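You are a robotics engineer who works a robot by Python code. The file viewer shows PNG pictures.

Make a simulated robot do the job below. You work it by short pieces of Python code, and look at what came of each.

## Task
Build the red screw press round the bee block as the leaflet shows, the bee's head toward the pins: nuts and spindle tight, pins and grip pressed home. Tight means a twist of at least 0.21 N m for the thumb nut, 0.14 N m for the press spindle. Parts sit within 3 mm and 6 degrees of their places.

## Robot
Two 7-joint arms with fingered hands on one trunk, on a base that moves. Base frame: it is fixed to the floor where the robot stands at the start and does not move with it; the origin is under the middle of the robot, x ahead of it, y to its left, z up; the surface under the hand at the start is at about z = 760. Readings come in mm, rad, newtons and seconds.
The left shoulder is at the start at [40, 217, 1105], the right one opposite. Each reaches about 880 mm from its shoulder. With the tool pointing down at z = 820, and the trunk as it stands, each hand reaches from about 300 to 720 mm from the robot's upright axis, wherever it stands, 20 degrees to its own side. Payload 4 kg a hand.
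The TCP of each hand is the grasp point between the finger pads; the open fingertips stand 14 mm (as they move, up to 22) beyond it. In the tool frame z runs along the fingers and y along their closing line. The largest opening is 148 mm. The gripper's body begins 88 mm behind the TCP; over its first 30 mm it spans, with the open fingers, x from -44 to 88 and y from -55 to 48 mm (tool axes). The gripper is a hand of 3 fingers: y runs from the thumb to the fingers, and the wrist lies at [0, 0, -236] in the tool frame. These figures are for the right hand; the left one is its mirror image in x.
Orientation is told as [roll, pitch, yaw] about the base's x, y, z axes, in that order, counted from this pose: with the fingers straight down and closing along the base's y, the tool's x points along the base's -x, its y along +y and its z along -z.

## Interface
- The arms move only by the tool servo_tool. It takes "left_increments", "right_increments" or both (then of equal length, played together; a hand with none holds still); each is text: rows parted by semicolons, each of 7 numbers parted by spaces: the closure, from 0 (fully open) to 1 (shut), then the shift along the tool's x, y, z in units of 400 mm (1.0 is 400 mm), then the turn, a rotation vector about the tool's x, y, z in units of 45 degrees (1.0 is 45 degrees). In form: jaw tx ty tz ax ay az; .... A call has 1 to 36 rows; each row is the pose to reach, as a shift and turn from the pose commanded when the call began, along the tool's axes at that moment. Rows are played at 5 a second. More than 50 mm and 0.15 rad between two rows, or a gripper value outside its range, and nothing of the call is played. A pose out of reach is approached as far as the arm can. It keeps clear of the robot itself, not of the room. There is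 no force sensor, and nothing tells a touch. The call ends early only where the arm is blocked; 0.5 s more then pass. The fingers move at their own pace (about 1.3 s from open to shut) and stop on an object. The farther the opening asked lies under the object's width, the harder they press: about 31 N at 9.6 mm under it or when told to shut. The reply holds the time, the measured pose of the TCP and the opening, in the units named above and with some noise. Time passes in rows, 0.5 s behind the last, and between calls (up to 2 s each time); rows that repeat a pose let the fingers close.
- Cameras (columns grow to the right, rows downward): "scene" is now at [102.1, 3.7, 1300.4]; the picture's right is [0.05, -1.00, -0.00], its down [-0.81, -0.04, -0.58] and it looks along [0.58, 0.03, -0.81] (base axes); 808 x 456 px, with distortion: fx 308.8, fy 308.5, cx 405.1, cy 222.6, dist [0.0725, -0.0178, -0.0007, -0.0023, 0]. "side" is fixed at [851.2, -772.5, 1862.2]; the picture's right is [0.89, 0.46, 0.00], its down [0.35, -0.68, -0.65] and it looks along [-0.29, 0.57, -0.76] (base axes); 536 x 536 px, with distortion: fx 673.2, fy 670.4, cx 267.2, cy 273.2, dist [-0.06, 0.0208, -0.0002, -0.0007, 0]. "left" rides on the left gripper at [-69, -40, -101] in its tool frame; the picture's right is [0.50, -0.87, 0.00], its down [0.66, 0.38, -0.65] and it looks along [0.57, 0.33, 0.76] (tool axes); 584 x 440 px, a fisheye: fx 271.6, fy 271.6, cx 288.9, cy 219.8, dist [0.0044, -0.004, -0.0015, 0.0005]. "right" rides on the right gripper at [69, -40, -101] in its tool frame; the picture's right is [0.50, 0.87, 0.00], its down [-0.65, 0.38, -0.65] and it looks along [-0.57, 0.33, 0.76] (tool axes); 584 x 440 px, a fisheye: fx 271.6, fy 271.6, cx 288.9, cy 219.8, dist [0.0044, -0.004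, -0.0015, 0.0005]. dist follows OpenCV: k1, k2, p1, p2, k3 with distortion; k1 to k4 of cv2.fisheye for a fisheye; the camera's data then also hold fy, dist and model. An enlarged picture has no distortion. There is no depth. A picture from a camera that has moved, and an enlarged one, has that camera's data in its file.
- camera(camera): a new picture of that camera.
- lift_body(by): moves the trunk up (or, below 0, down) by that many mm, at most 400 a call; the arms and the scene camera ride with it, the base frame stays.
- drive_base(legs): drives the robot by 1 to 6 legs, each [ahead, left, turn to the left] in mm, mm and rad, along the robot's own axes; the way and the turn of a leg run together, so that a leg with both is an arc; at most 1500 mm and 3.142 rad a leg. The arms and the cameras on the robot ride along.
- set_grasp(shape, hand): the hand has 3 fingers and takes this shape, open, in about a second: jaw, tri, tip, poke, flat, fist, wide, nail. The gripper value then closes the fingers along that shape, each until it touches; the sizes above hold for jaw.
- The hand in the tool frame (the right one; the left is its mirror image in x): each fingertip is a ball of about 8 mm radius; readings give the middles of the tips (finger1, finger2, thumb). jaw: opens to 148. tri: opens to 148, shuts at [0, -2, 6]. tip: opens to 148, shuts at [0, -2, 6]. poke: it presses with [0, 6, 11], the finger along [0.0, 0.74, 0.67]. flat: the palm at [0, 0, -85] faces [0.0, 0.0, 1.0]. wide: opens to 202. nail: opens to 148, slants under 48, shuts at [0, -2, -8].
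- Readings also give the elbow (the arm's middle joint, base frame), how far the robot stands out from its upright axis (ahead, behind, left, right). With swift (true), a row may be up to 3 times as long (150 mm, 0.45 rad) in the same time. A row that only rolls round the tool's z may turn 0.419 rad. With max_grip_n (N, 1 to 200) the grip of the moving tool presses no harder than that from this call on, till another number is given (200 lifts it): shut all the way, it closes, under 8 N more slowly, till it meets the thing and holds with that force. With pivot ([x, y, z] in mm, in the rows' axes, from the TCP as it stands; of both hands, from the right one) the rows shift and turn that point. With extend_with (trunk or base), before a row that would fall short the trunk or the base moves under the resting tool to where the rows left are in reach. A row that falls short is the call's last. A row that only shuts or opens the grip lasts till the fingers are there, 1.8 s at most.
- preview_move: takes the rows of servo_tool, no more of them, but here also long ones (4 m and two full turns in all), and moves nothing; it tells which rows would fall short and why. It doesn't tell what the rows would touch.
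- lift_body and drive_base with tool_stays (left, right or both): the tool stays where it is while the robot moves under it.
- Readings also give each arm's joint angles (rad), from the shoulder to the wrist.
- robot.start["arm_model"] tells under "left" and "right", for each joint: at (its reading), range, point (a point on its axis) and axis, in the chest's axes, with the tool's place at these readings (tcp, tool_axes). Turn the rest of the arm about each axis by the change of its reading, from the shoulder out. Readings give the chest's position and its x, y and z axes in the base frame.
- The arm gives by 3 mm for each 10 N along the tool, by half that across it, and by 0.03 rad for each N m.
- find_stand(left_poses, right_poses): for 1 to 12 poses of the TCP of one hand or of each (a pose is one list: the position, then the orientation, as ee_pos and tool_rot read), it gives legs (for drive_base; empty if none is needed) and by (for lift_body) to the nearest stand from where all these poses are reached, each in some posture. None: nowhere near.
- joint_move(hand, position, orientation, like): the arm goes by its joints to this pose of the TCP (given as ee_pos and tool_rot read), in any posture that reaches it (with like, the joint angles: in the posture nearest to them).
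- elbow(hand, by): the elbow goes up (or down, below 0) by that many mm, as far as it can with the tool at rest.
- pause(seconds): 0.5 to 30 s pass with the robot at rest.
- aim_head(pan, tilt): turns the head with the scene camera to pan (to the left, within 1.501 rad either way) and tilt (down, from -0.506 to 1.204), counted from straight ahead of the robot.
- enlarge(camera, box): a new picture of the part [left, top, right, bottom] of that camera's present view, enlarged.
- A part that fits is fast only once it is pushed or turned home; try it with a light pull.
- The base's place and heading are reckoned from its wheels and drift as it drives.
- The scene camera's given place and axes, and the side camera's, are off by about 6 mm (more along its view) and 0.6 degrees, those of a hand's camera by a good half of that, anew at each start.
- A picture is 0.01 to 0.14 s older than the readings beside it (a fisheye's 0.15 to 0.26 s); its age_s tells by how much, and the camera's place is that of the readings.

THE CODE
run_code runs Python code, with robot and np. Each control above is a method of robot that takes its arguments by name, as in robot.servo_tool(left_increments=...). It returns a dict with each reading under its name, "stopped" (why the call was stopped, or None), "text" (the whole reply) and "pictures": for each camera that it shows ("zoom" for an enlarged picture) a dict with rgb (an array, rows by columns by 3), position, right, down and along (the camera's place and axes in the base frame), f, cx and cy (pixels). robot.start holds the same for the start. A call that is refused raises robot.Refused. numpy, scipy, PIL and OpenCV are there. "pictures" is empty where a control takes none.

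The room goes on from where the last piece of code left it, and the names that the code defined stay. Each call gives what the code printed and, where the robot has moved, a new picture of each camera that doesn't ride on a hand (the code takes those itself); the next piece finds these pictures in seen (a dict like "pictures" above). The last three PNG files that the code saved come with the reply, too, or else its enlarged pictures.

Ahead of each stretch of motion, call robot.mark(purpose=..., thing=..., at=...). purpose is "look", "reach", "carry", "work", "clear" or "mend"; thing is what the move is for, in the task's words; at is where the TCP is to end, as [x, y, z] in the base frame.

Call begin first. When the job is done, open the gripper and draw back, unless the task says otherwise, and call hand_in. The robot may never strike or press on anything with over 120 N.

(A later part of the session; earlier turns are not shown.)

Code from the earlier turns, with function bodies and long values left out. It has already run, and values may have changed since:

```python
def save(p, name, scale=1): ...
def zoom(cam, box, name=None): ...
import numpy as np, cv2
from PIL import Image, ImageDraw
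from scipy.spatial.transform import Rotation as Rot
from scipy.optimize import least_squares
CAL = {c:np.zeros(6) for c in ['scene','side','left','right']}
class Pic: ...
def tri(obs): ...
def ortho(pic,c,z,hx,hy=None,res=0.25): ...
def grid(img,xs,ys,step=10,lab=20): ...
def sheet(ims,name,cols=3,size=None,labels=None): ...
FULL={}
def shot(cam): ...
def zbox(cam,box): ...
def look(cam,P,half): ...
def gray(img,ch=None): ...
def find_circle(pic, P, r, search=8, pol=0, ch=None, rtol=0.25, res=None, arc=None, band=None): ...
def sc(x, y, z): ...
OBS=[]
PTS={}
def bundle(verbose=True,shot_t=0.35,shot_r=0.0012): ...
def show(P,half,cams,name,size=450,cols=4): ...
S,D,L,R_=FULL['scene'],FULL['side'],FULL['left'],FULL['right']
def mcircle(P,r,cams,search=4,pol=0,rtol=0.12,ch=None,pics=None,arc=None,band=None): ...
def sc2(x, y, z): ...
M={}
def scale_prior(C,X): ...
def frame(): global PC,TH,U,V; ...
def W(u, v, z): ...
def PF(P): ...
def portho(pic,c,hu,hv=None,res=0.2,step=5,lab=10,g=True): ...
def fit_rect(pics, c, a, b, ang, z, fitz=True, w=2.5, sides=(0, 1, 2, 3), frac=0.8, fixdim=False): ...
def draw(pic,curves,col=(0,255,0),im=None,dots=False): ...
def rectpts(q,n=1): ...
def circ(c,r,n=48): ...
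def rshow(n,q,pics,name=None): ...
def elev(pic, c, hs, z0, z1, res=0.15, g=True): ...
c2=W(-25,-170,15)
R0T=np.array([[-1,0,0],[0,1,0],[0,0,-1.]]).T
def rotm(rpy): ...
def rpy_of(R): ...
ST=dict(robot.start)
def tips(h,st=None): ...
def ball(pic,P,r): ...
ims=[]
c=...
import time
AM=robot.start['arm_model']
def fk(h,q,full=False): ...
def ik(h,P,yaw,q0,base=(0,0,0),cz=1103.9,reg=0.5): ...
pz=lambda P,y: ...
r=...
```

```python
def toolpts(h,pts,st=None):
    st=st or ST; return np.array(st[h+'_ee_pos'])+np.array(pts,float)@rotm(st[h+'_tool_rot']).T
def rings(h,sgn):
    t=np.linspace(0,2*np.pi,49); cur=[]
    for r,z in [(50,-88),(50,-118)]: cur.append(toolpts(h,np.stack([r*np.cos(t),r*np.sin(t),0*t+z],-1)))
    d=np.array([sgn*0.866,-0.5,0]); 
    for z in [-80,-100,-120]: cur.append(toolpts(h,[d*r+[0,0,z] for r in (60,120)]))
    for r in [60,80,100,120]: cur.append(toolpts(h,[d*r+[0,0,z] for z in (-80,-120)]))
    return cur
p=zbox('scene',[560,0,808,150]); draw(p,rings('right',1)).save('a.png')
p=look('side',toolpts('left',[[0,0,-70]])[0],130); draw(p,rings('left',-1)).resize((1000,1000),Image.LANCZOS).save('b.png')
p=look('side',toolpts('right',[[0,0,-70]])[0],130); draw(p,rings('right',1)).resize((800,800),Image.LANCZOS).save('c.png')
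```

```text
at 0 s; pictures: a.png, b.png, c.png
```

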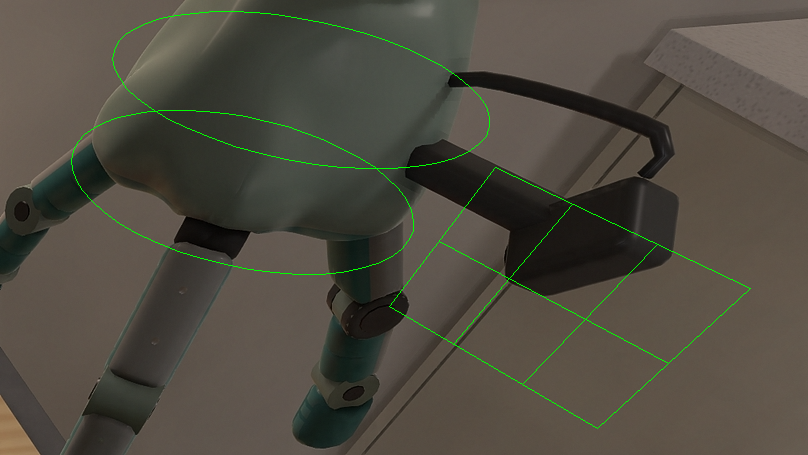

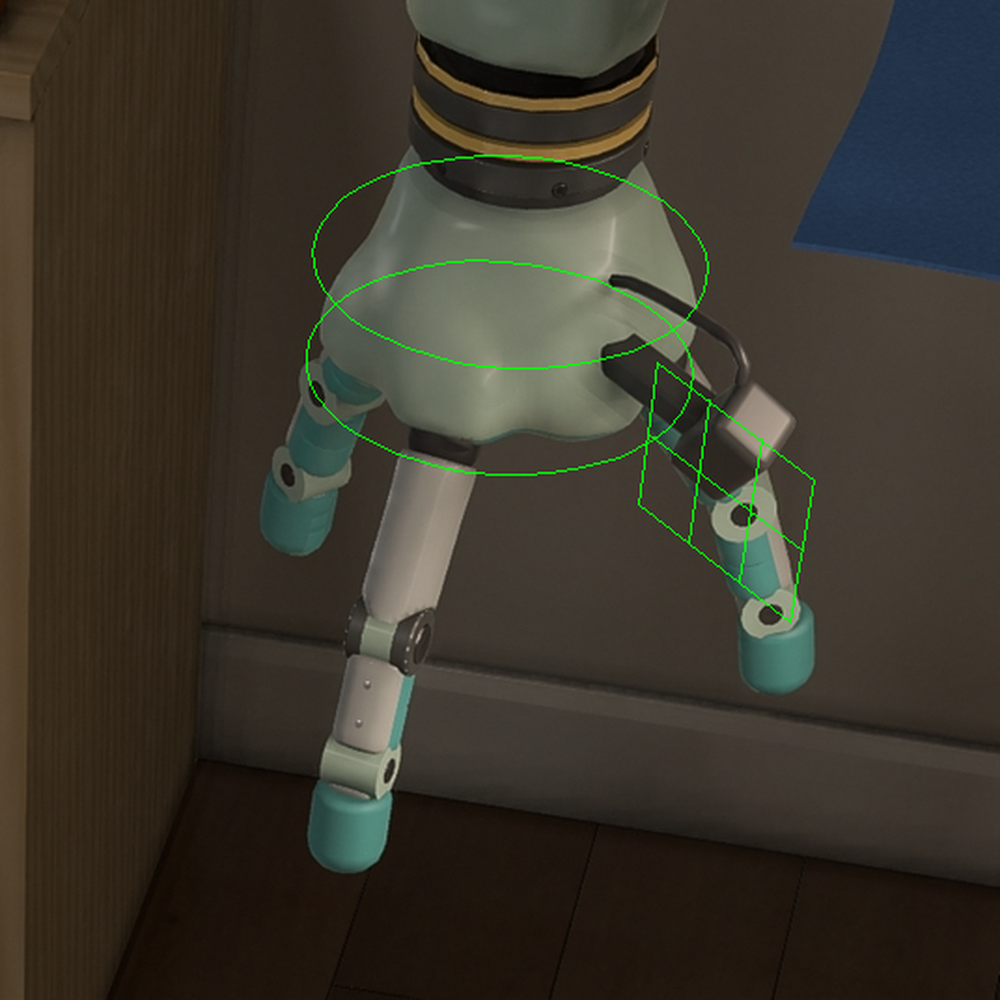

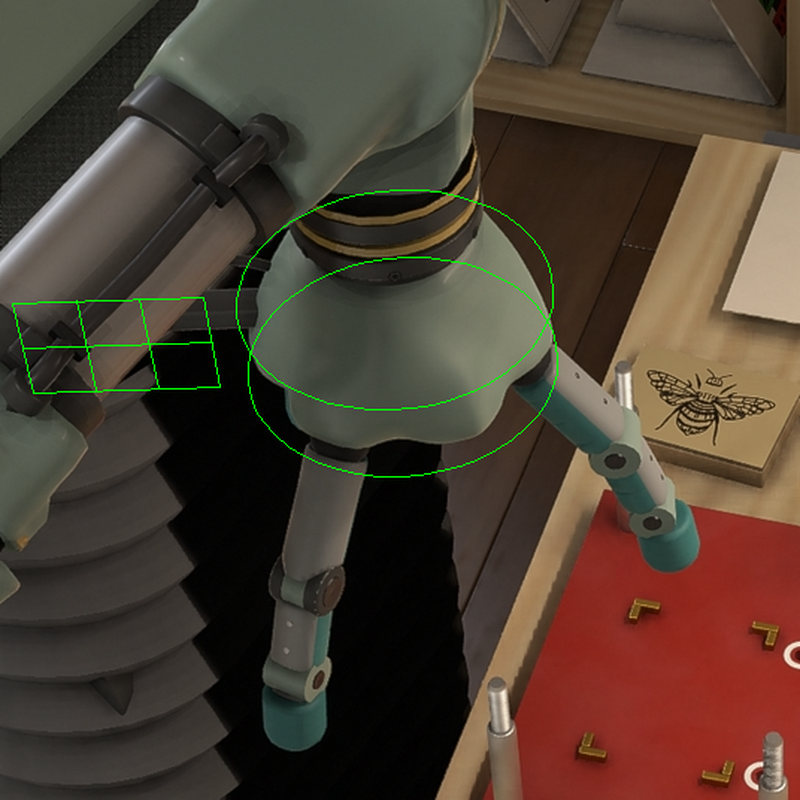

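```python
src5=r'''
CMD={}; LOG=[]
def upd(r):
    for k,v in r.items():
        if k not in('pictures','text'): ST[k]=v
    LOG.append({k:v for k,v in r.items() if k not in('pictures','text')})
    if r.get('stopped'): print('STOPPED:',r['stopped'])
    return r
def wrap(a): return (a+np.pi)%(2*np.pi)-np.pi
def meas(h):
    m=np.concatenate([ST[h+'_ee_pos'],ST[h+'_tool_rot']]).astype(float)
    if h in CMD: m[5]=CMD[h][5]+wrap(m[5]-CMD[h][5])
    return m
def resync(h,c=None):
    m=meas(h); CMD[h]=np.concatenate([m,[CMD[h][6] if c is None else c]])
def rows_text(h,poses):
    c=CMD[h]; R0=rotm(c[3:6]); out=[]
    for p in poses:
        t=R0.T@(p[:3]-c[:3])/400; rv=Rot.from_matrix(R0.T@rotm(p[3:6])).as_rotvec()
        dy=-(p[5]-c[5])
        if abs(dy)>2.5:
            n=np.linalg.norm(rv); ax=rv/n if n>1e-9 else np.array([0,0,1.])
            if abs(ax[2])>0.9:
                k=round((dy*np.sign(ax[2])-n)/(2*np.pi)); rv=ax*(n+2*np.pi*k)
        out.append(' '.join('%.6f'%x for x in [min(1,max(0,p[6]))]+list(t)+list(rv/(np.pi/4))))
    return '; '.join(out)
def clo(o): return 1-o/148.
def plan(start,wps,v=42,w=0.14,acc=0.34,rnd=35,vend=0.12):
    # wps: full 7-vectors; corners are rounded; returns one pose a row
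    pts=[np.array(start,float)]+[np.array(p,float) for p in wps]
    def cost(d): return max(np.linalg.norm(d[:3])/v,np.linalg.norm(d[3:6])/w,abs(d[6])/0.16)
    dense=[pts[0]]
    for i in range(1,len(pts)):
        a,b=pts[i-1],pts[i]
        if i<len(pts)-1:
            c=pts[i+1]; la=np.linalg.norm((b-a)[:3]); lc=np.linalg.norm((c-b)[:3])
            fa=min(0.45,rnd/max(la,1e-6)); fc=min(0.45,rnd/max(lc,1e-6)); p0=b+(a-b)*fa; p2=b+(c-b)*fc
            dense+= [dense[-1]+(p0-dense[-1])*t for t in np.linspace(0,1,21)[1:]]
            dense+= [(1-t)**2*p0+2*t*(1-t)*b+t*t*p2 for t in np.linspace(0,1,21)[1:]]
        else: dense+=[dense[-1]+(b-dense[-1])*t for t in np.linspace(0,1,21)[1:]]
    dense=np.array(dense); s=np.concatenate([[0],np.cumsum([cost(d) for d in np.diff(dense,axis=0)])]); Ltot=s[-1]
    if Ltot<1e-9: return [pts[-1]]
    n=1
    while True:
        k=np.arange(n); st=np.minimum(np.minimum(acc*(k+1),vend+acc*0.8*(n-1-k)),1.0)
        if st.sum()>=Ltot: break
        n+=1
    ss=np.cumsum(st)*Ltot/st.sum()
    return [np.array([np.interp(x,s,dense[:,j]) for j in range(7)]) for x in ss]
def play(seqs,**kw):
    n=max(len(s) for s in seqs.values()); seqs={h:list(s)+[s[-1]]*(n-len(s)) for h,s in seqs.items()}
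    nch=-(-n//36); size=-(-n//nch)
    for i in range(0,n,size):
        a={h+'_increments':rows_text(h,s[i:i+size]) for h,s in seqs.items()}
        r=upd(robot.servo_tool(**a,**kw))
        for h,s in seqs.items(): CMD[h]=np.array(s[min(i+size,n)-1])
        if r.get('stopped'): print(r['text']); break
    return r
def pose(h,P=None,yaw=None,o=None,c=None,rp=None,base=None):
    p=np.array(CMD[h] if base is None else base,float)
    if P is not None: p[:3]=P
    if yaw is not None: p[5]=yaw
    if rp is not None: p[3:5]=rp
    if o is not None: p[6]=clo(o)
    if c is not None: p[6]=c
    return p
def rep(h):
    m=meas(h); print(h,'t%.1f'%ST['clock'],'uvz',PF(m[:3]).round(2),'err',(m[:3]-CMD[h][:3]).round(2),(m[3:]-CMD[h][3:6]).round(4),'open',ST[h+'_grip_width'],'q',ST[h+'_joint angles'],'chest z',ST['chest position'][2])
def go(h,wps,**kw):
    pk={k:kw.pop(k) for k in list(kw) if k in('v','w','acc','rnd','vend')}
    r=play({h:plan(CMD[h],wps,**pk)},**kw); rep(h); return r
def mark(p,t,at): robot.mark(purpose=p,thing=t,at=[float(round(x,1)) for x in at[:3]])
'''
open('tk5.py','w').write(src5); exec(src5)
mark('reach','pins',[448,-60,1053])
r=upd(robot.drive_base(legs=[[0,0,0.28]])); print(r['text'])
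```

```text
clock: 1.5
left_ee_pos: [429.8, 331.2, 1143.7]
left_tool_rot: [0.0, 0.002, 0.275]
left_grip_width: 148.1
left_shape: jaw
left_fingertips: [[-71.7, 40.7, 5.8], [71.0, 41.8, 6.5], [-0.6, -81.7, 5.5]]
left_joint angles: [2.239, 0.552, -1.792, 1.389, -1.866, 2.276, -1.557]
left_elbow: [181.7, 450.2, 1302.7]
right_ee_pos: [448.1, -62.3, 1052.5]
right_tool_rot: [-0.001, 0.002, 0.275]
right_grip_width: 148.2
right_shape: jaw
right_fingertips: [[71.1, 41.4, 6.5], [-70.9, 41.6, 5.9], [0.7, -82.2, 6.0]]
right_joint angles: [1.869, 0.705, -1.335, 1.958, -2.08, 2.381, 2.014]
right_elbow: [427.0, -326.5, 1199.7]
trunk travel left (down, up): [-275.0, 231.0]
robot x, y, heading: [0.8, 1.5, 0.273]
stands out: [598.0, 276.0, 457.0, 501.0]
chest position: [5.5, -0.3, 1105.1]
chest axes: [[0.9621, 0.2725, -0.0045], [-0.2725, 0.9621, 0.0007], [0.0046, 0.0005, 1.0]]
head pan, tilt: [0.051, 0.946]
at 2 s; pictures: scene, side
```

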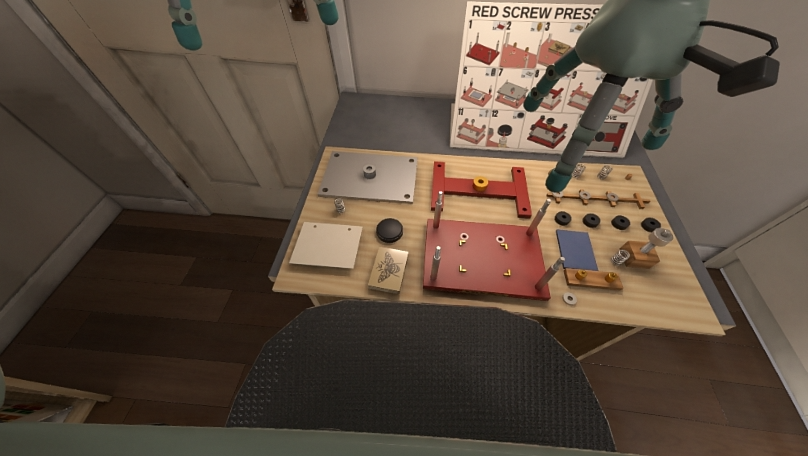

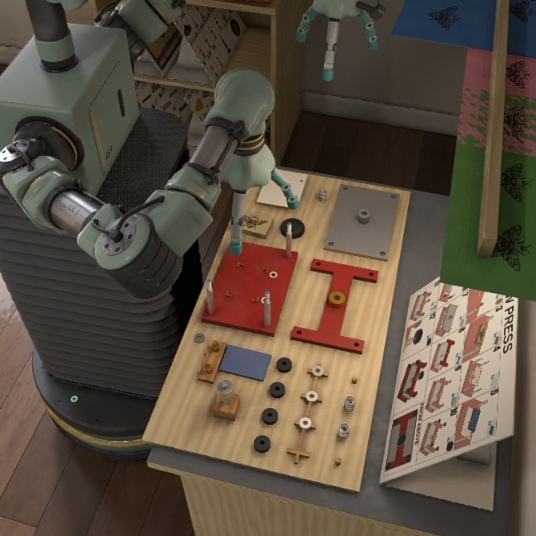

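```python
import copy
# freeze the survey in the table frame (origin under the press's middle, on the board)
Rz=lambda a:Rot.from_euler('z',a).as_matrix()
T=np.array([PC[0],PC[1],PC[2]-119,TH]); T0=T.copy()
POSE={}
for o in OBS:
    if o[1].key not in POSE:
        p,R=o[1].pose(); POSE[o[1].key]=(PF(p),Rz(TH).T@R)
CAT={}
rad={'ringL':(7.75,-1),'ringR':(7.75,-1),'wash0':(4.4,1),'brass':(6.45,1),'boss':(14,0),'card1':(3.1,1),'card2':(3.1,1),'yoke1':(4.55,1),'yoke2':(4.55,1)}
for n in ['postBL','postBR','postFL','postFR']: rad[n]=(3.0,0)
for n in ['plat1','plat2','plat3']: rad[n]=(6.68,0)
for n in ['nut1','nut2','nut3']: rad[n]=(4.27,1)
for n,(r,pol) in rad.items(): CAT[n]=dict(P=PF(PTS[n]),r=r,pol=pol)
for n in ['wash1','wash2','wash3']: CAT[n]=dict(P=PF(M[n]['X']),r=4.4,pol=1)
CAT['nut4']=dict(P=PF(M['nut4']['X']),r=4.27,pol=1)
CAT['plat4']=dict(P=np.array([252.02,342.03,8.02]),r=6.68,pol=0)
yc=np.array([179.36,-1.40,12.07]); ya=np.arctan2(236.86-121.87,90.26+93.07)-np.arctan2(114,184); print('yoke angle',-np.degrees(ya))
CAT['yoke3']=dict(P=yc+Rz(-ya)@[57,-92,0],r=4.55,pol=1); CAT['yoke4']=dict(P=yc+Rz(-ya)@[-57,92,0],r=4.55,pol=1)
SH0=[]
for k in POSE:
    if k[0]!='side': SH0.append(dict(pic=[o[1] for o in OBS if o[1].key==k][0],obs=[(CAT[o[0]]['P'],o[1].dirq(o[2])) for o in OBS if o[1].key==k],ep=0))
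SHOTS=list(SH0)
src6=r'''
PC=np.array([0,0,119.]); TH=0.; U=np.array([1.,0,0]); V=np.array([0,1.,0])
def Bs(P): return np.asarray(P,float)@Rz(T[3]).T+T[:3]
def Tb(P): return (np.asarray(P,float)-T[:3])@Rz(T[3])
def nominal(s,T_=None,c=None):
    T_=T if T_ is None else T_; c=CAL[s.cam] if c is None else c
    p=s.p0+s.R0@c[:3]; R=s.R0@Rot.from_rotvec(c[3:]).as_matrix(); Z=Rz(T_[3])
    return Z.T@(p-T_[:3]),Z.T@R
def _pose(s,cal=None): return POSE[s.key] if s.key in POSE else nominal(s)
Pic.pose=_pose
SIG=np.array([.6,.6,.6,.0013,.0013,.0013])
def perturb(p,R,e): return p+e[:3],Rot.from_rotvec(e[3:]).as_matrix()@R
def obsres(p,R,P,dq):
    v=P-p; d=dq@R.T; return v-d*np.sum(v*d,1)[:,None]
def visible(F,P,m=6):
    p,R=F.pose(); q=(P-p)@R
    if q[2]<0.3*np.linalg.norm(q): return False
    uv=F.proj(P); H,W_=F.rgb.shape[:2]; return m<uv[0]<W_-m and m<uv[1]<H-m
def localize(cam,names=None,search=3.0,new=True,maxd=900,sig=None,name=None,keep=True,verbose=True):
    F=shot(cam) if new else FULL[cam]
    if cam=='side': return F
    POSE.pop(F.key,None); p0,R0=nominal(F); obs=[]; ims=[]; labs=[]
    for n in (names or list(CAT)):
        c=CAT[n]
        if not visible(F,c['P']) or np.linalg.norm(c['P']-p0)>maxd: continue
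        d=c['P']-p0
        if -d[2]/np.linalg.norm(d)<0.33: continue
        try:
            pic=look(cam,c['P'],c['r']+search+3); o=find_circle(pic,c['P'],c['r'],search=search,pol=c['pol'],rtol=0.03,res=max((c['r']+search+2)/90,0.06))
        except Exception as ex: continue
        good=o['rms']<0.07 and abs(o['r']/c['r']-1)<0.035
        ims.append(o['im']); labs.append('%s %s %.2f %.3f'%(n,'ok' if good else 'NO',o['r'],o['rms']))
        if good: obs.append((n,c['P'],pic.dirq(o['uv'])))
    if name and ims: sheet(ims,name,8,160,labs)
    sg=SIG*2 if sig is None else sig; e=np.zeros(6); r=np.zeros(1)
    while obs:
        P=np.array([o[1] for o in obs]); dq=np.array([o[2] for o in obs])
        f=lambda x:np.concatenate([obsres(*perturb(p0,R0,x*sg),P,dq).ravel()/0.06,x])
        e=least_squares(f,np.zeros(6),loss='soft_l1',f_scale=2).x*sg
        r=np.linalg.norm(obsres(*perturb(p0,R0,e),P,dq),axis=1)
        if r.max()<0.25: break
        obs.pop(int(r.argmax()))
    POSE[F.key]=perturb(p0,R0,e)
    if verbose: print('loc',cam,len(obs),'shift',e[:3].round(2),e[3:].round(4),'res %.2f'%r.max(),[o[0] for o in obs] if len(obs)<8 else '')
    if keep and len(obs)>=3:
        SHOTS[:]=[s for s in SHOTS if s['pic'].key!=F.key]; SHOTS.append(dict(pic=F,obs=[(o[1],o[2]) for o in obs],ep=1))
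    return F
def shot_info(s):
    # best pose from the picture alone, with its information matrix
    if 'A' in s: return
    P=np.array([o[0] for o in s['obs']]); dq=np.array([o[1] for o in s['obs']]); p0,R0=POSE[s['pic'].key]
    f=lambda x:obsres(*perturb(p0,R0,x),P,dq).ravel()/0.06
    o=least_squares(lambda x:np.concatenate([f(x*SIG),x*0.02]),np.zeros(6)); s['best']=perturb(p0,R0,o.x*SIG)
    J=o.jac/SIG; C=np.linalg.inv(J.T@J)+np.diag(SIG**2); s['A']=np.linalg.cholesky(np.linalg.inv(C)).T
def calib():
    global T,T0
    cams=['scene','left','right']; sc=np.array([[4,4,7,.007,.007,.007],[2.2,2.2,3,.004,.004,.004],[2.2,2.2,3,.004,.004,.004]])
    for s in SHOTS: shot_info(s)
    def f(x):
        T1=x[:4]; Tz=np.array([x[4],x[5],x[2],x[6]]); C=x[7:].reshape(3,6)*sc; r=[x[7:],(T1-Tz)[[0,1,3]]/[5,5,0.02]]
        for s in SHOTS:
            p,R=nominal(s['pic'],T1 if s['ep'] else Tz,C[cams.index(s['pic'].cam)]); pb,Rb=s['best']
            r.append(s['A']@np.concatenate([pb-p,Rot.from_matrix(Rb@R.T).as_rotvec()]))
        return np.concatenate(r)
    o=least_squares(f,np.concatenate([T,T0[[0,1,3]],(np.array([CAL[c] for c in cams])/sc).ravel()]),x_scale='jac')
    x=o.x; sd=np.sqrt(np.diag(np.linalg.inv(o.jac.T@o.jac))); old=T.copy(); base={h:Bs(CMD[h][:3]) for h in CMD}
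    T=x[:4].copy(); T0=np.array([x[4],x[5],x[2],x[6]])
    for h in CMD: CMD[h][:3]=Tb(base[h]); CMD[h][5]+=old[3]-T[3]
    for i,c in enumerate(cams): CAL[c]=x[7:].reshape(3,6)[i]*sc[i]; print(c,CAL[c].round(4),'sd',(sd[7:].reshape(3,6)*sc)[i].round(4))
    print('T',T,'sd',sd[:4],'change',T-old,'chi',np.sqrt(np.mean(o.fun[21:]**2)).round(2),len(SHOTS))
def meas(h,st=None):
    st=st or ST
    m=np.concatenate([Tb(st[h+'_ee_pos']),st[h+'_tool_rot']]).astype(float); m[5]-=T[3]
    if h in CMD: m[5]=CMD[h][5]+wrap(m[5]-CMD[h][5])
    return m
def mark(p,t,at): robot.mark(purpose=p,thing=t,at=[float(round(x,1)) for x in Bs(at[:3])])
def tips(h):
    m=meas(h); return m[:3]+np.array(ST[h+'_fingertips'])@rotm(m[3:]).T
def tool_from_cam(h):
    # the tool's pose in the table frame, from the localised hand picture
    F=FULL[h]; p,R=F.pose(); pn,Rn=nominal(F); m=meas(h); D=R@Rn.T
    P=p+D@(m[:3]-pn); a=rpy_of(D@rotm(m[3:])); a[2]=m[5]+wrap(a[2]-m[5]); return np.concatenate([P,a])
'''
open('tk6.py','w').write(src6); exec(src6)
t0=time.time()
for c in ['scene','left','right']: localize(c,search=7,sig=SIG*6,name='loc_%s.png'%c)
print(time.time()-t0)
calib()
```

```text
yoke angle -0.31623827404062077
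loc scene 25 shift [ 0.48 -0.33  0.02] [-0.     -0.0002 -0.0023] res 0.04 
loc left 8 shift [-0.11  1.   -1.37] [-0.0016 -0.0021 -0.0006] res 0.07 
loc right 21 shift [ 0.67 -1.1   1.27] [ 0.     -0.0017 -0.0024] res 0.06 
75.15954732894897
scene [-6.6346  1.0647  1.2491  0.0055  0.0024 -0.0018] sd [1.7001 1.6562 1.799  0.0009 0.0017 0.0022]
left [-1.6191  0.7194  4.4874 -0.0009 -0.0007 -0.0036] sd [1.5504 1.6897 1.7863 0.0009 0.0018 0.002 ]
right [-4.5218  0.2214 -3.7025  0.0028 -0.0005  0.005 ] sd [1.5646 1.5823 1.8172 0.0009 0.0018 0.002 ]
T [423.6326 -10.1733 770.6611   0.2288] sd [1.6252 1.5475 1.7632 0.0025] change [-0.5244  0.0584  0.707   0.001 ] chi 0.62 6
at 2 s; pictures: loc_scene.png, loc_left.png, loc_right.png
```

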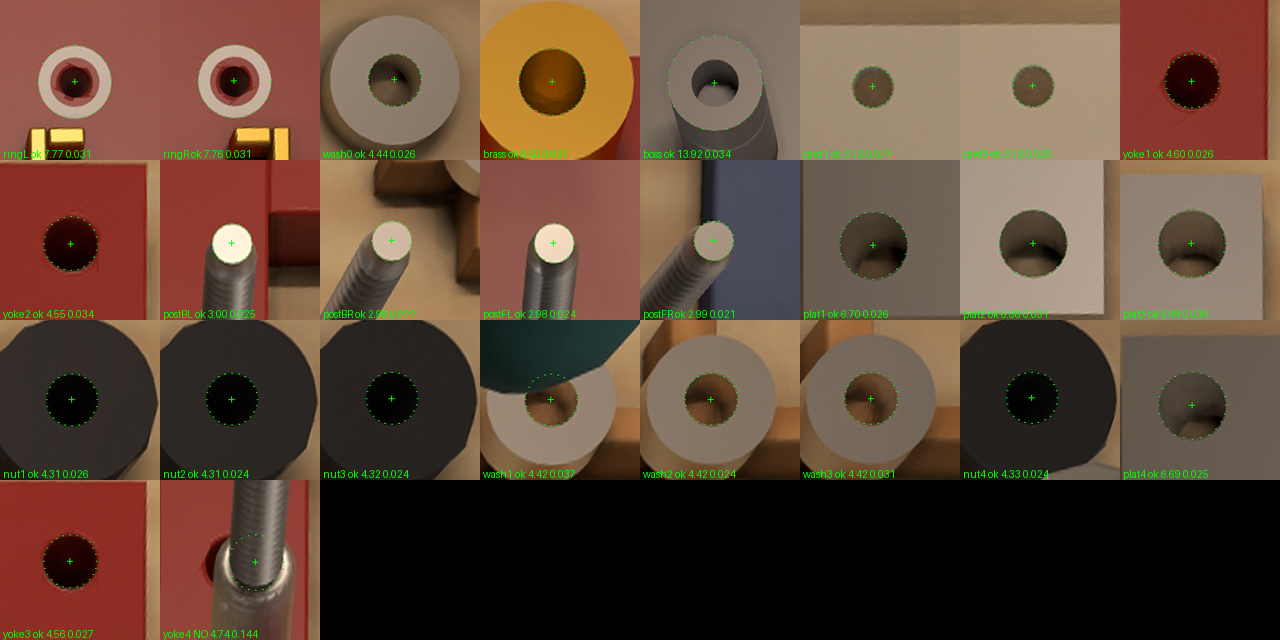

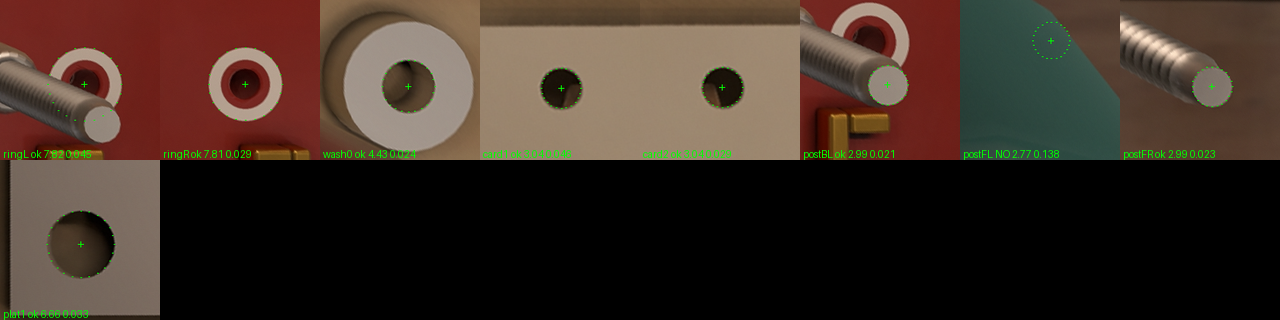

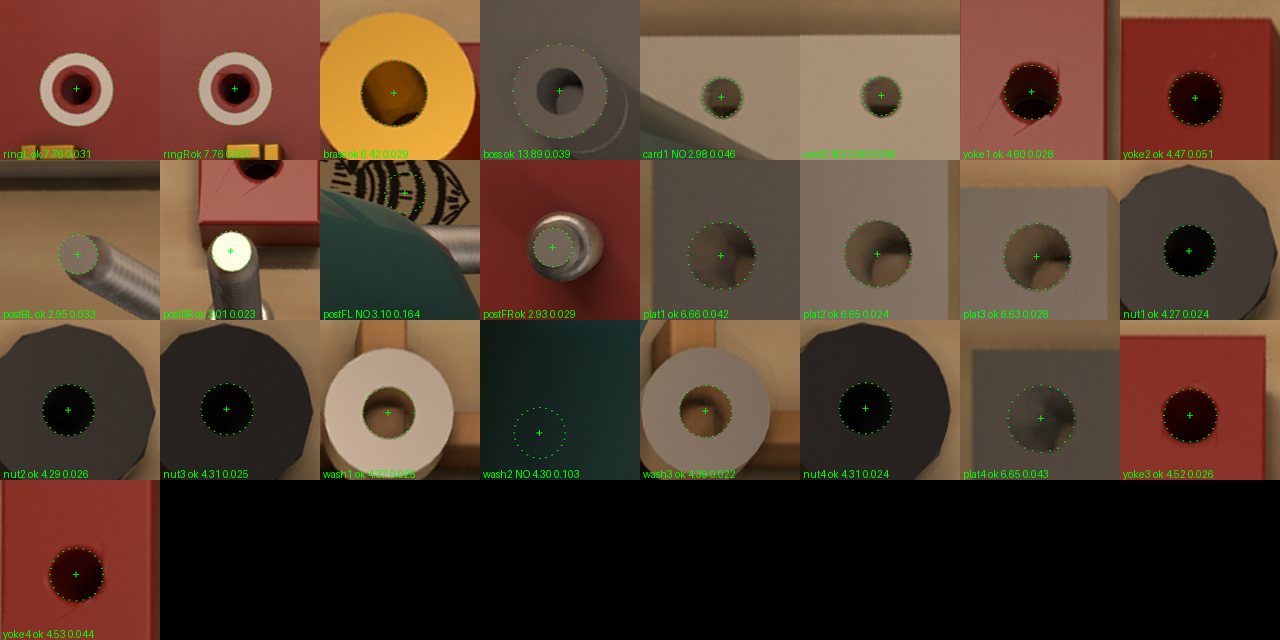

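```python
for h in ['left','right']:
    CMD[h]=np.concatenate([tool_from_cam(h),[0.]]); print(h,CMD[h],meas(h))
    CMD[h][3:5]=0
h='right'; d2r=np.radians
a=pose(h,[-25,-166,165],d2r(90),o=36); b=pose(h,[-25,-170,58],d2r(90),o=36)
mark('reach','pin',b)
r=go(h,[a,b]); print(r['text'])
F=localize('right',maxd=400); save({'rgb':F.rgb},'a.png',2); print(tool_from_cam('right'))
```

```text
left [ 83.1476 331.7669 372.2018  -0.0009   0.0009   0.0464   0.    ] [ 83.432  331.0784 373.0389   0.       0.002    0.0462]
right [ 12.4033 -56.9276 282.5791  -0.001    0.0011   0.0454   0.    ] [ 12.0071 -56.3176 281.8389  -0.001    0.002    0.0462]
right t5.8 uvz [ -28.97 -169.68   58.34] err [-3.97  0.32  0.34] [ 0.004  -0.003  -0.0016] open 36.1 q [1.522, 1.124, -1.653, 2.265, -2.227, 1.792, 0.634] chest z 1105.1
clock: 5.8
left_ee_pos: [429.8, 331.1, 1143.7]
left_tool_rot: [0.0, 0.002, 0.275]
left_grip_width: 148.1
left_shape: jaw
left_fingertips: [[-71.7, 40.7, 5.8], [71.0, 41.8, 6.5], [-0.6, -81.7, 5.5]]
left_joint angles: [2.239, 0.552, -1.792, 1.388, -1.866, 2.276, -1.559]
left_elbow: [181.7, 450.2, 1302.7]
right_ee_pos: [433.9, -182.0, 829.0]
right_tool_rot: [0.004, -0.003, 1.798]
right_grip_width: 36.1
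right_shape: jaw
right_fingertips: [[22.4, 12.5, 6.4], [-23.7, 12.9, 5.8], [0.0, -25.7, 6.1]]
right_joint angles: [1.522, 1.124, -1.653, 2.265, -2.227, 1.792, 0.634]
right_elbow: [364.1, -452.9, 1092.2]
right joints allow a turn about the tool's z of: [2.967, -3.84]
trunk travel left (down, up): [-275.0, 231.0]
robot x, y, heading: [0.8, 1.5, 0.273]
stands out: [598.0, 276.0, 457.0, 599.0]
chest position: [5.0, -0.3, 1105.1]
chest axes: [[0.9623, 0.2721, -0.0041], [-0.2721, 0.9623, 0.0007], [0.0041, 0.0005, 1.0]]
head pan, tilt: [0.051, 0.946]
loc right 4 shift [ 0.15 -2.68 -0.85] [-0.0004  0.0012  0.    ] res 0.03 ['brass', 'yoke1', 'nut1', 'wash1']
[ -28.9499 -172.3997   57.5216    0.0052   -0.0026    1.5692]
at 6 s; pictures: scene, side, a.png
```

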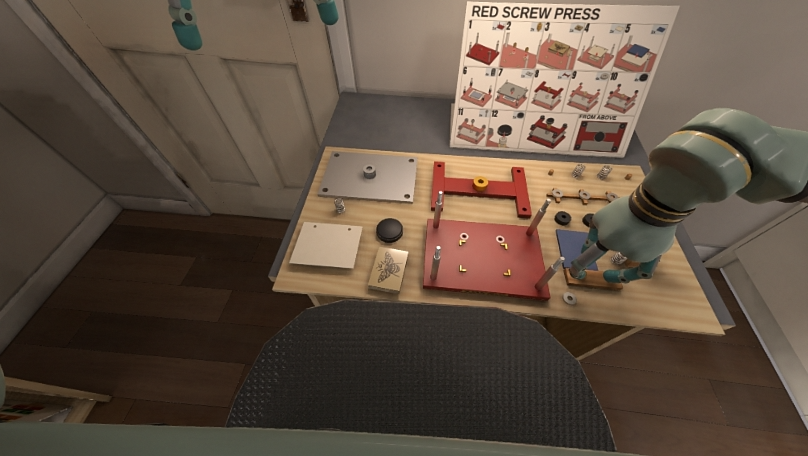

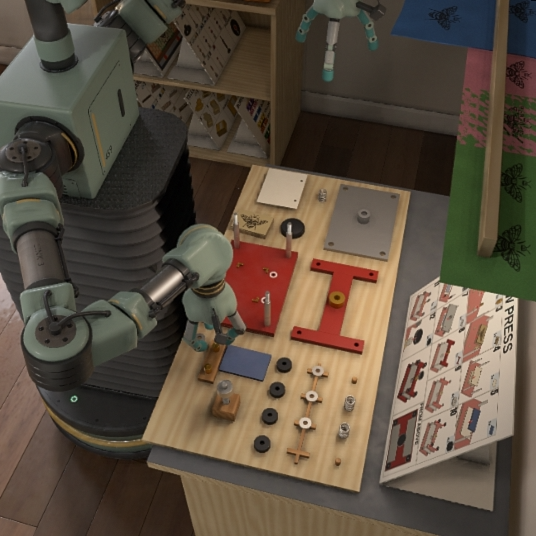

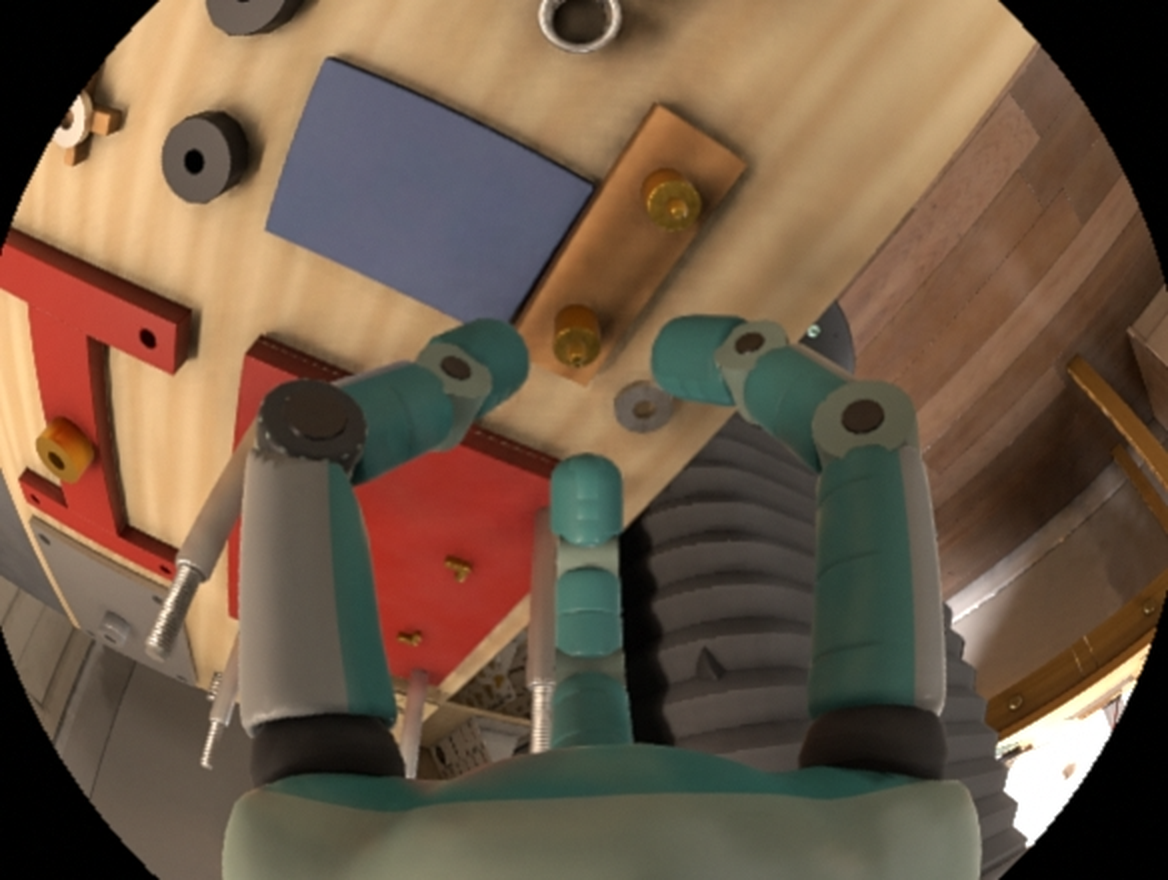

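```python
calib()
F=localize('right',maxd=400,search=3,name='b.png'); localize('scene',['ringL','ringR','postBL','postFL','postFR','brass','plat2','card2','nut1','wash0']); calib()
print(tool_from_cam('right'),meas('right'),CMD['right'])
def tipview(h,cams,name,half=45,size=560,extra=()):
    m=tool_from_cam(h); Tt=m[:3]+np.array(ST[h+'_fingertips'])@rotm(m[3:]).T; ims=[]
    for c in cams:
        P=m[:3]; p=look(c,P,half); im=draw(p,[ball(p,t,8) for t in Tt]); im=draw(p,list(extra),(255,255,0),im)
        uv=p.proj(P); R=p.pose()[1]; e=max(np.abs(p.proj(P+half*R[:,0])-uv).max(),np.abs(p.proj(P+half*R[:,1])-uv).max())
        ims.append(im.transform((size,size),Image.EXTENT,(uv[0]-e,uv[1]-e,uv[0]+e,uv[1]+e),Image.BICUBIC))
    sheet(ims,name,3)
shot('side'); tipview('right',['right','scene','side'],'a.png')
```

```text
scene [-8.0442  1.883   0.5777  0.0055  0.0027 -0.0015] sd [1.0232 1.293  1.5368 0.0009 0.0016 0.0021]
left [-2.0743  1.855   5.3976 -0.0009 -0.001  -0.0033] sd [0.7124 1.3951 1.5655 0.0009 0.0017 0.0019]
right [-2.8209 -0.3026 -3.8718  0.0028 -0.0005  0.0056] sd [0.5761 1.2101 1.387  0.0008 0.0017 0.0019]
T [422.1424  -9.2765 770.7285   0.2284] sd [0.6026 0.5708 1.743  0.0024] change [-1.4903  0.8968  0.0674 -0.0004] chi 0.62 7
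loc right 6 shift [ 0.03 -0.26 -0.36] [-0.0005  0.0014  0.0001] res 0.04 ['wash0', 'brass', 'yoke1', 'nut1', 'wash1', 'yoke4']
loc scene 10 shift [ 0.07 -0.05 -0.05] [-0.0001 -0.0001 -0.0008] res 0.03 
scene [-8.0455  1.9176  0.615   0.0055  0.0028 -0.0013] sd [0.9902 1.2711 1.5156 0.0008 0.0015 0.002 ]
left [-2.0791  1.8575  5.4417 -0.0009 -0.001  -0.0033] sd [0.7086 1.3936 1.5643 0.0009 0.0017 0.0019]
right [-2.7932 -0.2861 -3.9074  0.0028 -0.0003  0.0057] sd [0.5706 1.2079 1.384  0.0008 0.0017 0.0019]
T [422.1088  -9.2539 770.6959   0.2284] sd [0.5932 0.565  1.7422 0.0024] change [-0.0336  0.0226 -0.0326  0.    ] chi 0.58 8
[ -27.7349 -171.1807   57.907     0.0053   -0.0026    1.5697] [ -27.6297 -170.9293   58.3041    0.004    -0.003     1.5696] [ -23.6581 -171.2502   57.9652    0.        0.        1.5712    0.7568]
at 6 s; pictures: b.png, a.png
```

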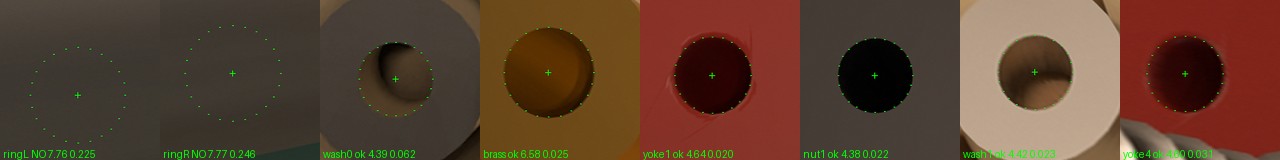

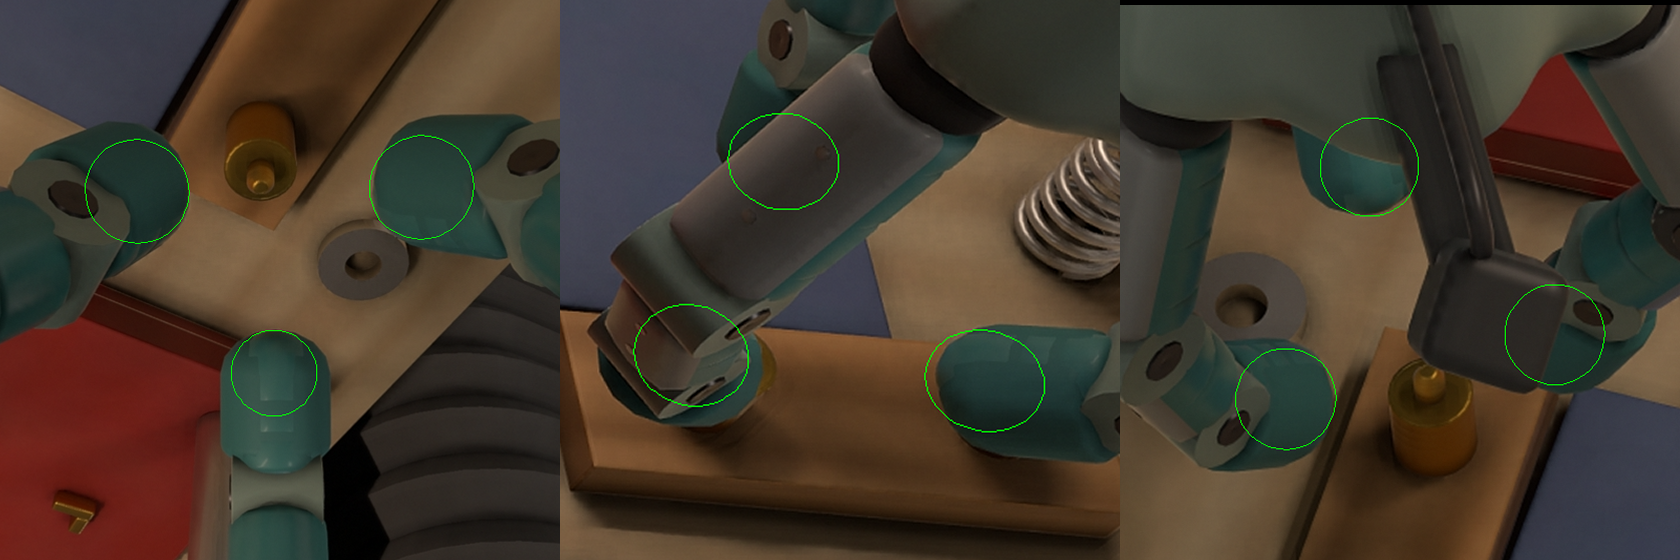

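```python
def sync(h,m=None):
    m=meas(h) if m is None else m
    CMD[h][:3]=m[:3]
sync('right',tool_from_cam('right'))
h='right'
a=pose(h,[-25,-170,44],o=30); b=pose(h,[-25,-170,27],o=26)
mark('reach','pin',b)
r=go(h,[a,b],v=20)
F=localize('right',['wash0','brass','yoke1','nut1','wash1','yoke4','nut2','postBR'],search=2); print(tool_from_cam('right'), ST['right_fingertips'])
shot('scene'); localize('scene',['ringL','ringR','postBL','nut1','wash0'],new=False)
pin=[circ([-25,-170,z],7) for z in (10,25)]
tipview('right',['right','scene','side'],'a.png',35,extra=pin)
```

```text
right t7.2 uvz [ -24.42 -168.6    26.8 ] err [ 0.58  1.4  -0.2 ] [ 0.004  -0.003  -0.0016] open 24.3 q [1.445, 1.105, -1.672, 2.236, -2.276, 1.726, 0.663] chest z 1105.1
loc right 4 shift [-0.96  0.29 -0.19] [ 0.0007 -0.0001 -0.0004] res 0.02 ['wash0', 'brass', 'yoke1', 'nut1']
[ -25.3387 -168.2128   26.6647    0.0039   -0.0037    1.5692] [[18.1, 9.8, 5.5], [-17.3, 10.3, 6.3], [-0.1, -21.1, 5.8]]
loc scene 5 shift [ 0.01 -0.02 -0.07] [ 0.     -0.0002 -0.0005] res 0.01 ['ringL', 'ringR', 'postBL', 'nut1', 'wash0']
at 7 s; pictures: scene, side, a.png
```

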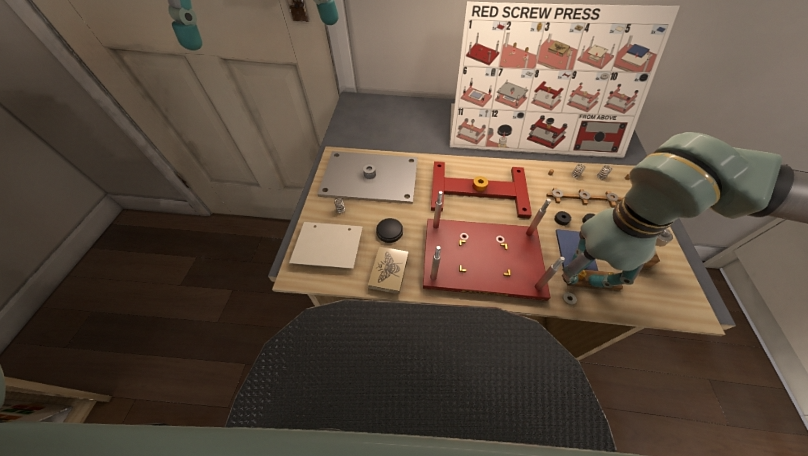

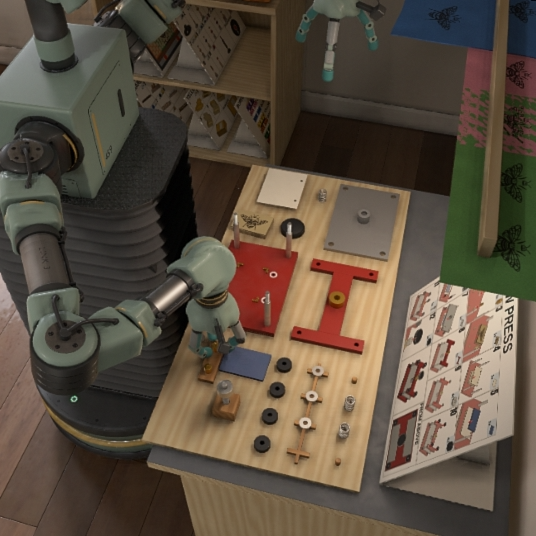

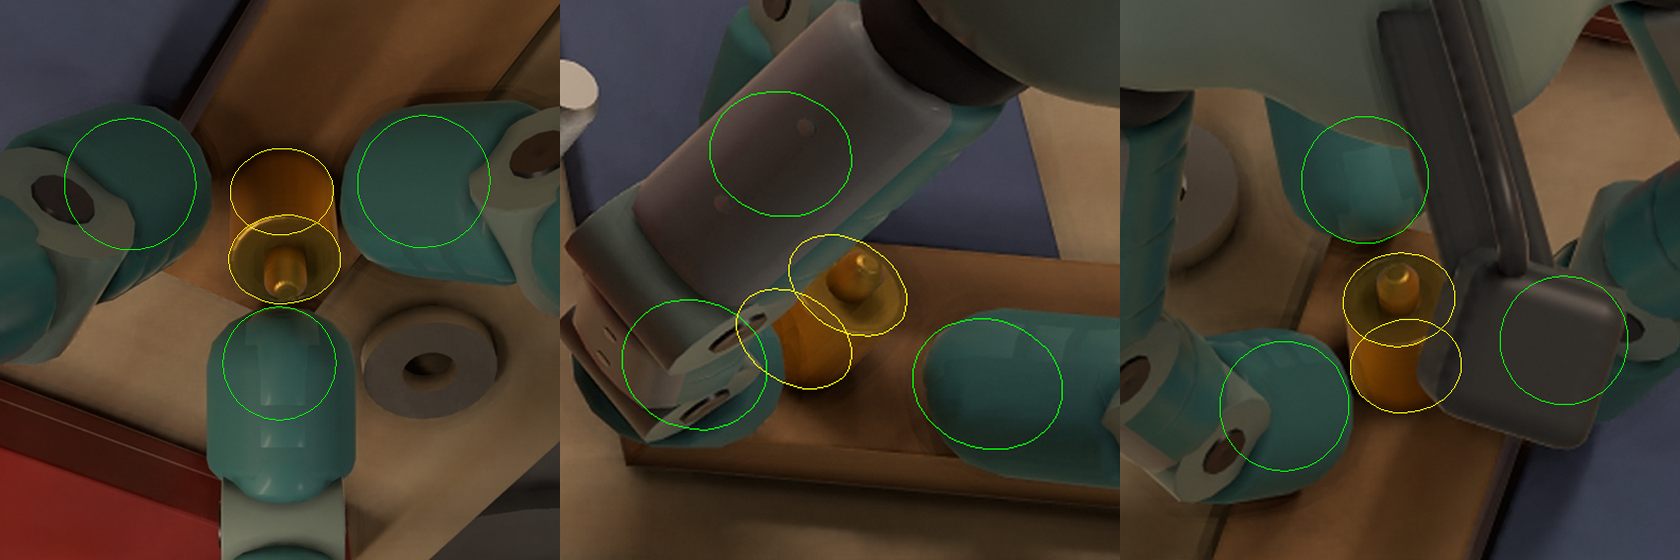

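```python
r=robot.camera(camera='right'); print(r['text'], r['taken'], r['pictures']['right']['age_s'], r['pictures']['right']['position'], FULL['right'].p0)
F=localize('right',['wash0','brass','yoke1','nut1','wash1','yoke4','nut2','postBR'],search=2); print(tool_from_cam('right'), ST['right_fingertips'])
shot('scene'); localize('scene',['ringL','ringR','postBL','nut1','wash0'],new=False)
tipview('right',['right','scene','side'],'a.png',35,extra=pin)
```

```text
taken  0.208 [ 492.1 -237.9  898.9] [ 492.1 -237.9  898.9]
loc right 4 shift [-0.97  0.29 -0.19] [ 0.0007 -0.0001 -0.0004] res 0.02 ['wash0', 'brass', 'yoke1', 'nut1']
[ -25.3383 -168.2129   26.6581    0.0039   -0.0037    1.5692] [[18.1, 9.8, 5.5], [-17.3, 10.3, 6.3], [-0.1, -21.1, 5.8]]
loc scene 5 shift [-0.   -0.04 -0.07] [ 0.     -0.0002 -0.0005] res 0.01 ['ringL', 'ringR', 'postBL', 'nut1', 'wash0']
at 7 s; pictures: a.png
```

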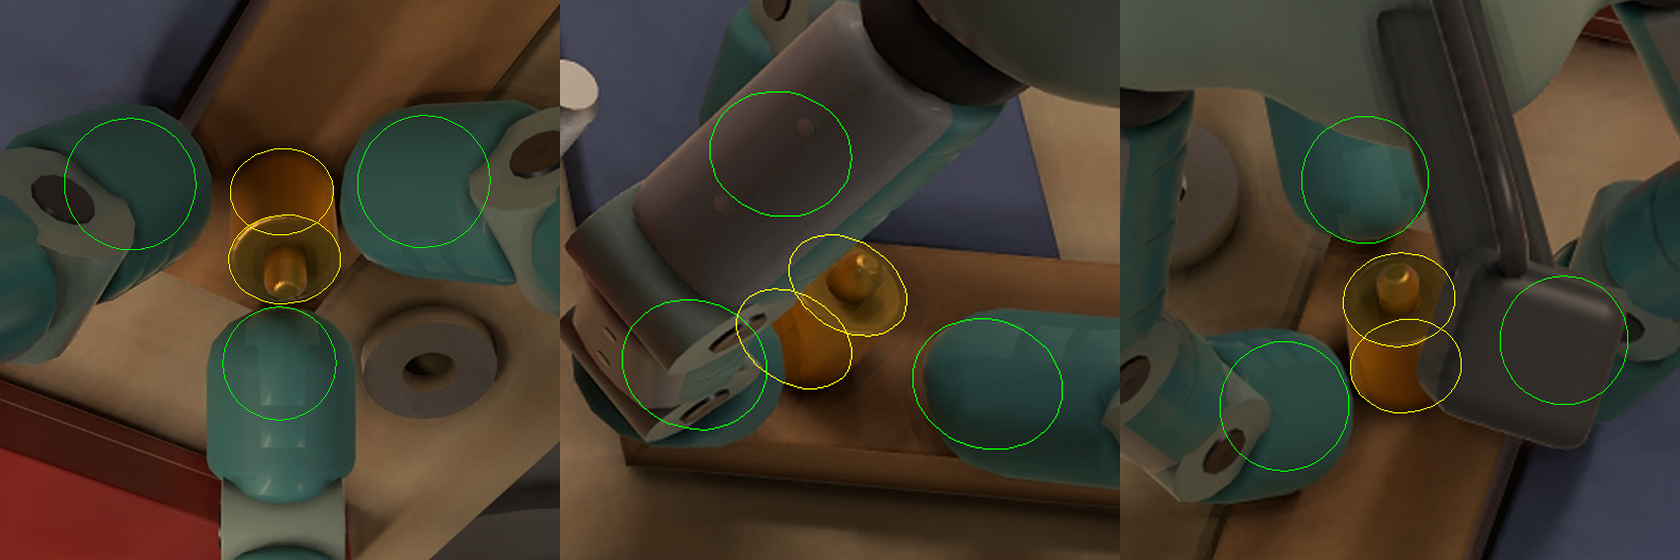

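```python
def settle(s=0.5): return upd(robot.pause(seconds=s))
settle(); rep('right')
F=localize('right',['wash0','brass','yoke1','nut1','wash1','yoke4','nut2','postBR'],search=2); print(tool_from_cam('right'), ST['right_fingertips'])
localize('scene',['ringL','ringR','postBL','nut1','wash0'])
tipview('right',['right','scene','side'],'a.png',35,extra=pin)
```

```text
right t7.7 uvz [ -24.52 -168.57   26.9 ] err [ 0.48  1.43 -0.1 ] [ 0.004  -0.003  -0.0016] open 25.5 q [1.445, 1.105, -1.672, 2.236, -2.276, 1.728, 0.663] chest z 1105.1
loc right 4 shift [-0.93  0.27 -0.36] [ 0.0006 -0.0005 -0.0005] res 0.03 ['wash0', 'brass', 'yoke1', 'nut1']
[ -25.3522 -168.2226   26.5592    0.0035   -0.0036    1.5691] [[18.4, 10.6, 5.9], [-17.4, 9.7, 5.9], [-0.1, -21.1, 5.8]]
loc scene 5 shift [-0.   -0.01  0.03] [ 0.     -0.0002 -0.0006] res 0.01 ['ringL', 'ringR', 'postBL', 'nut1', 'wash0']
at 8 s; pictures: scene, side, a.png
```

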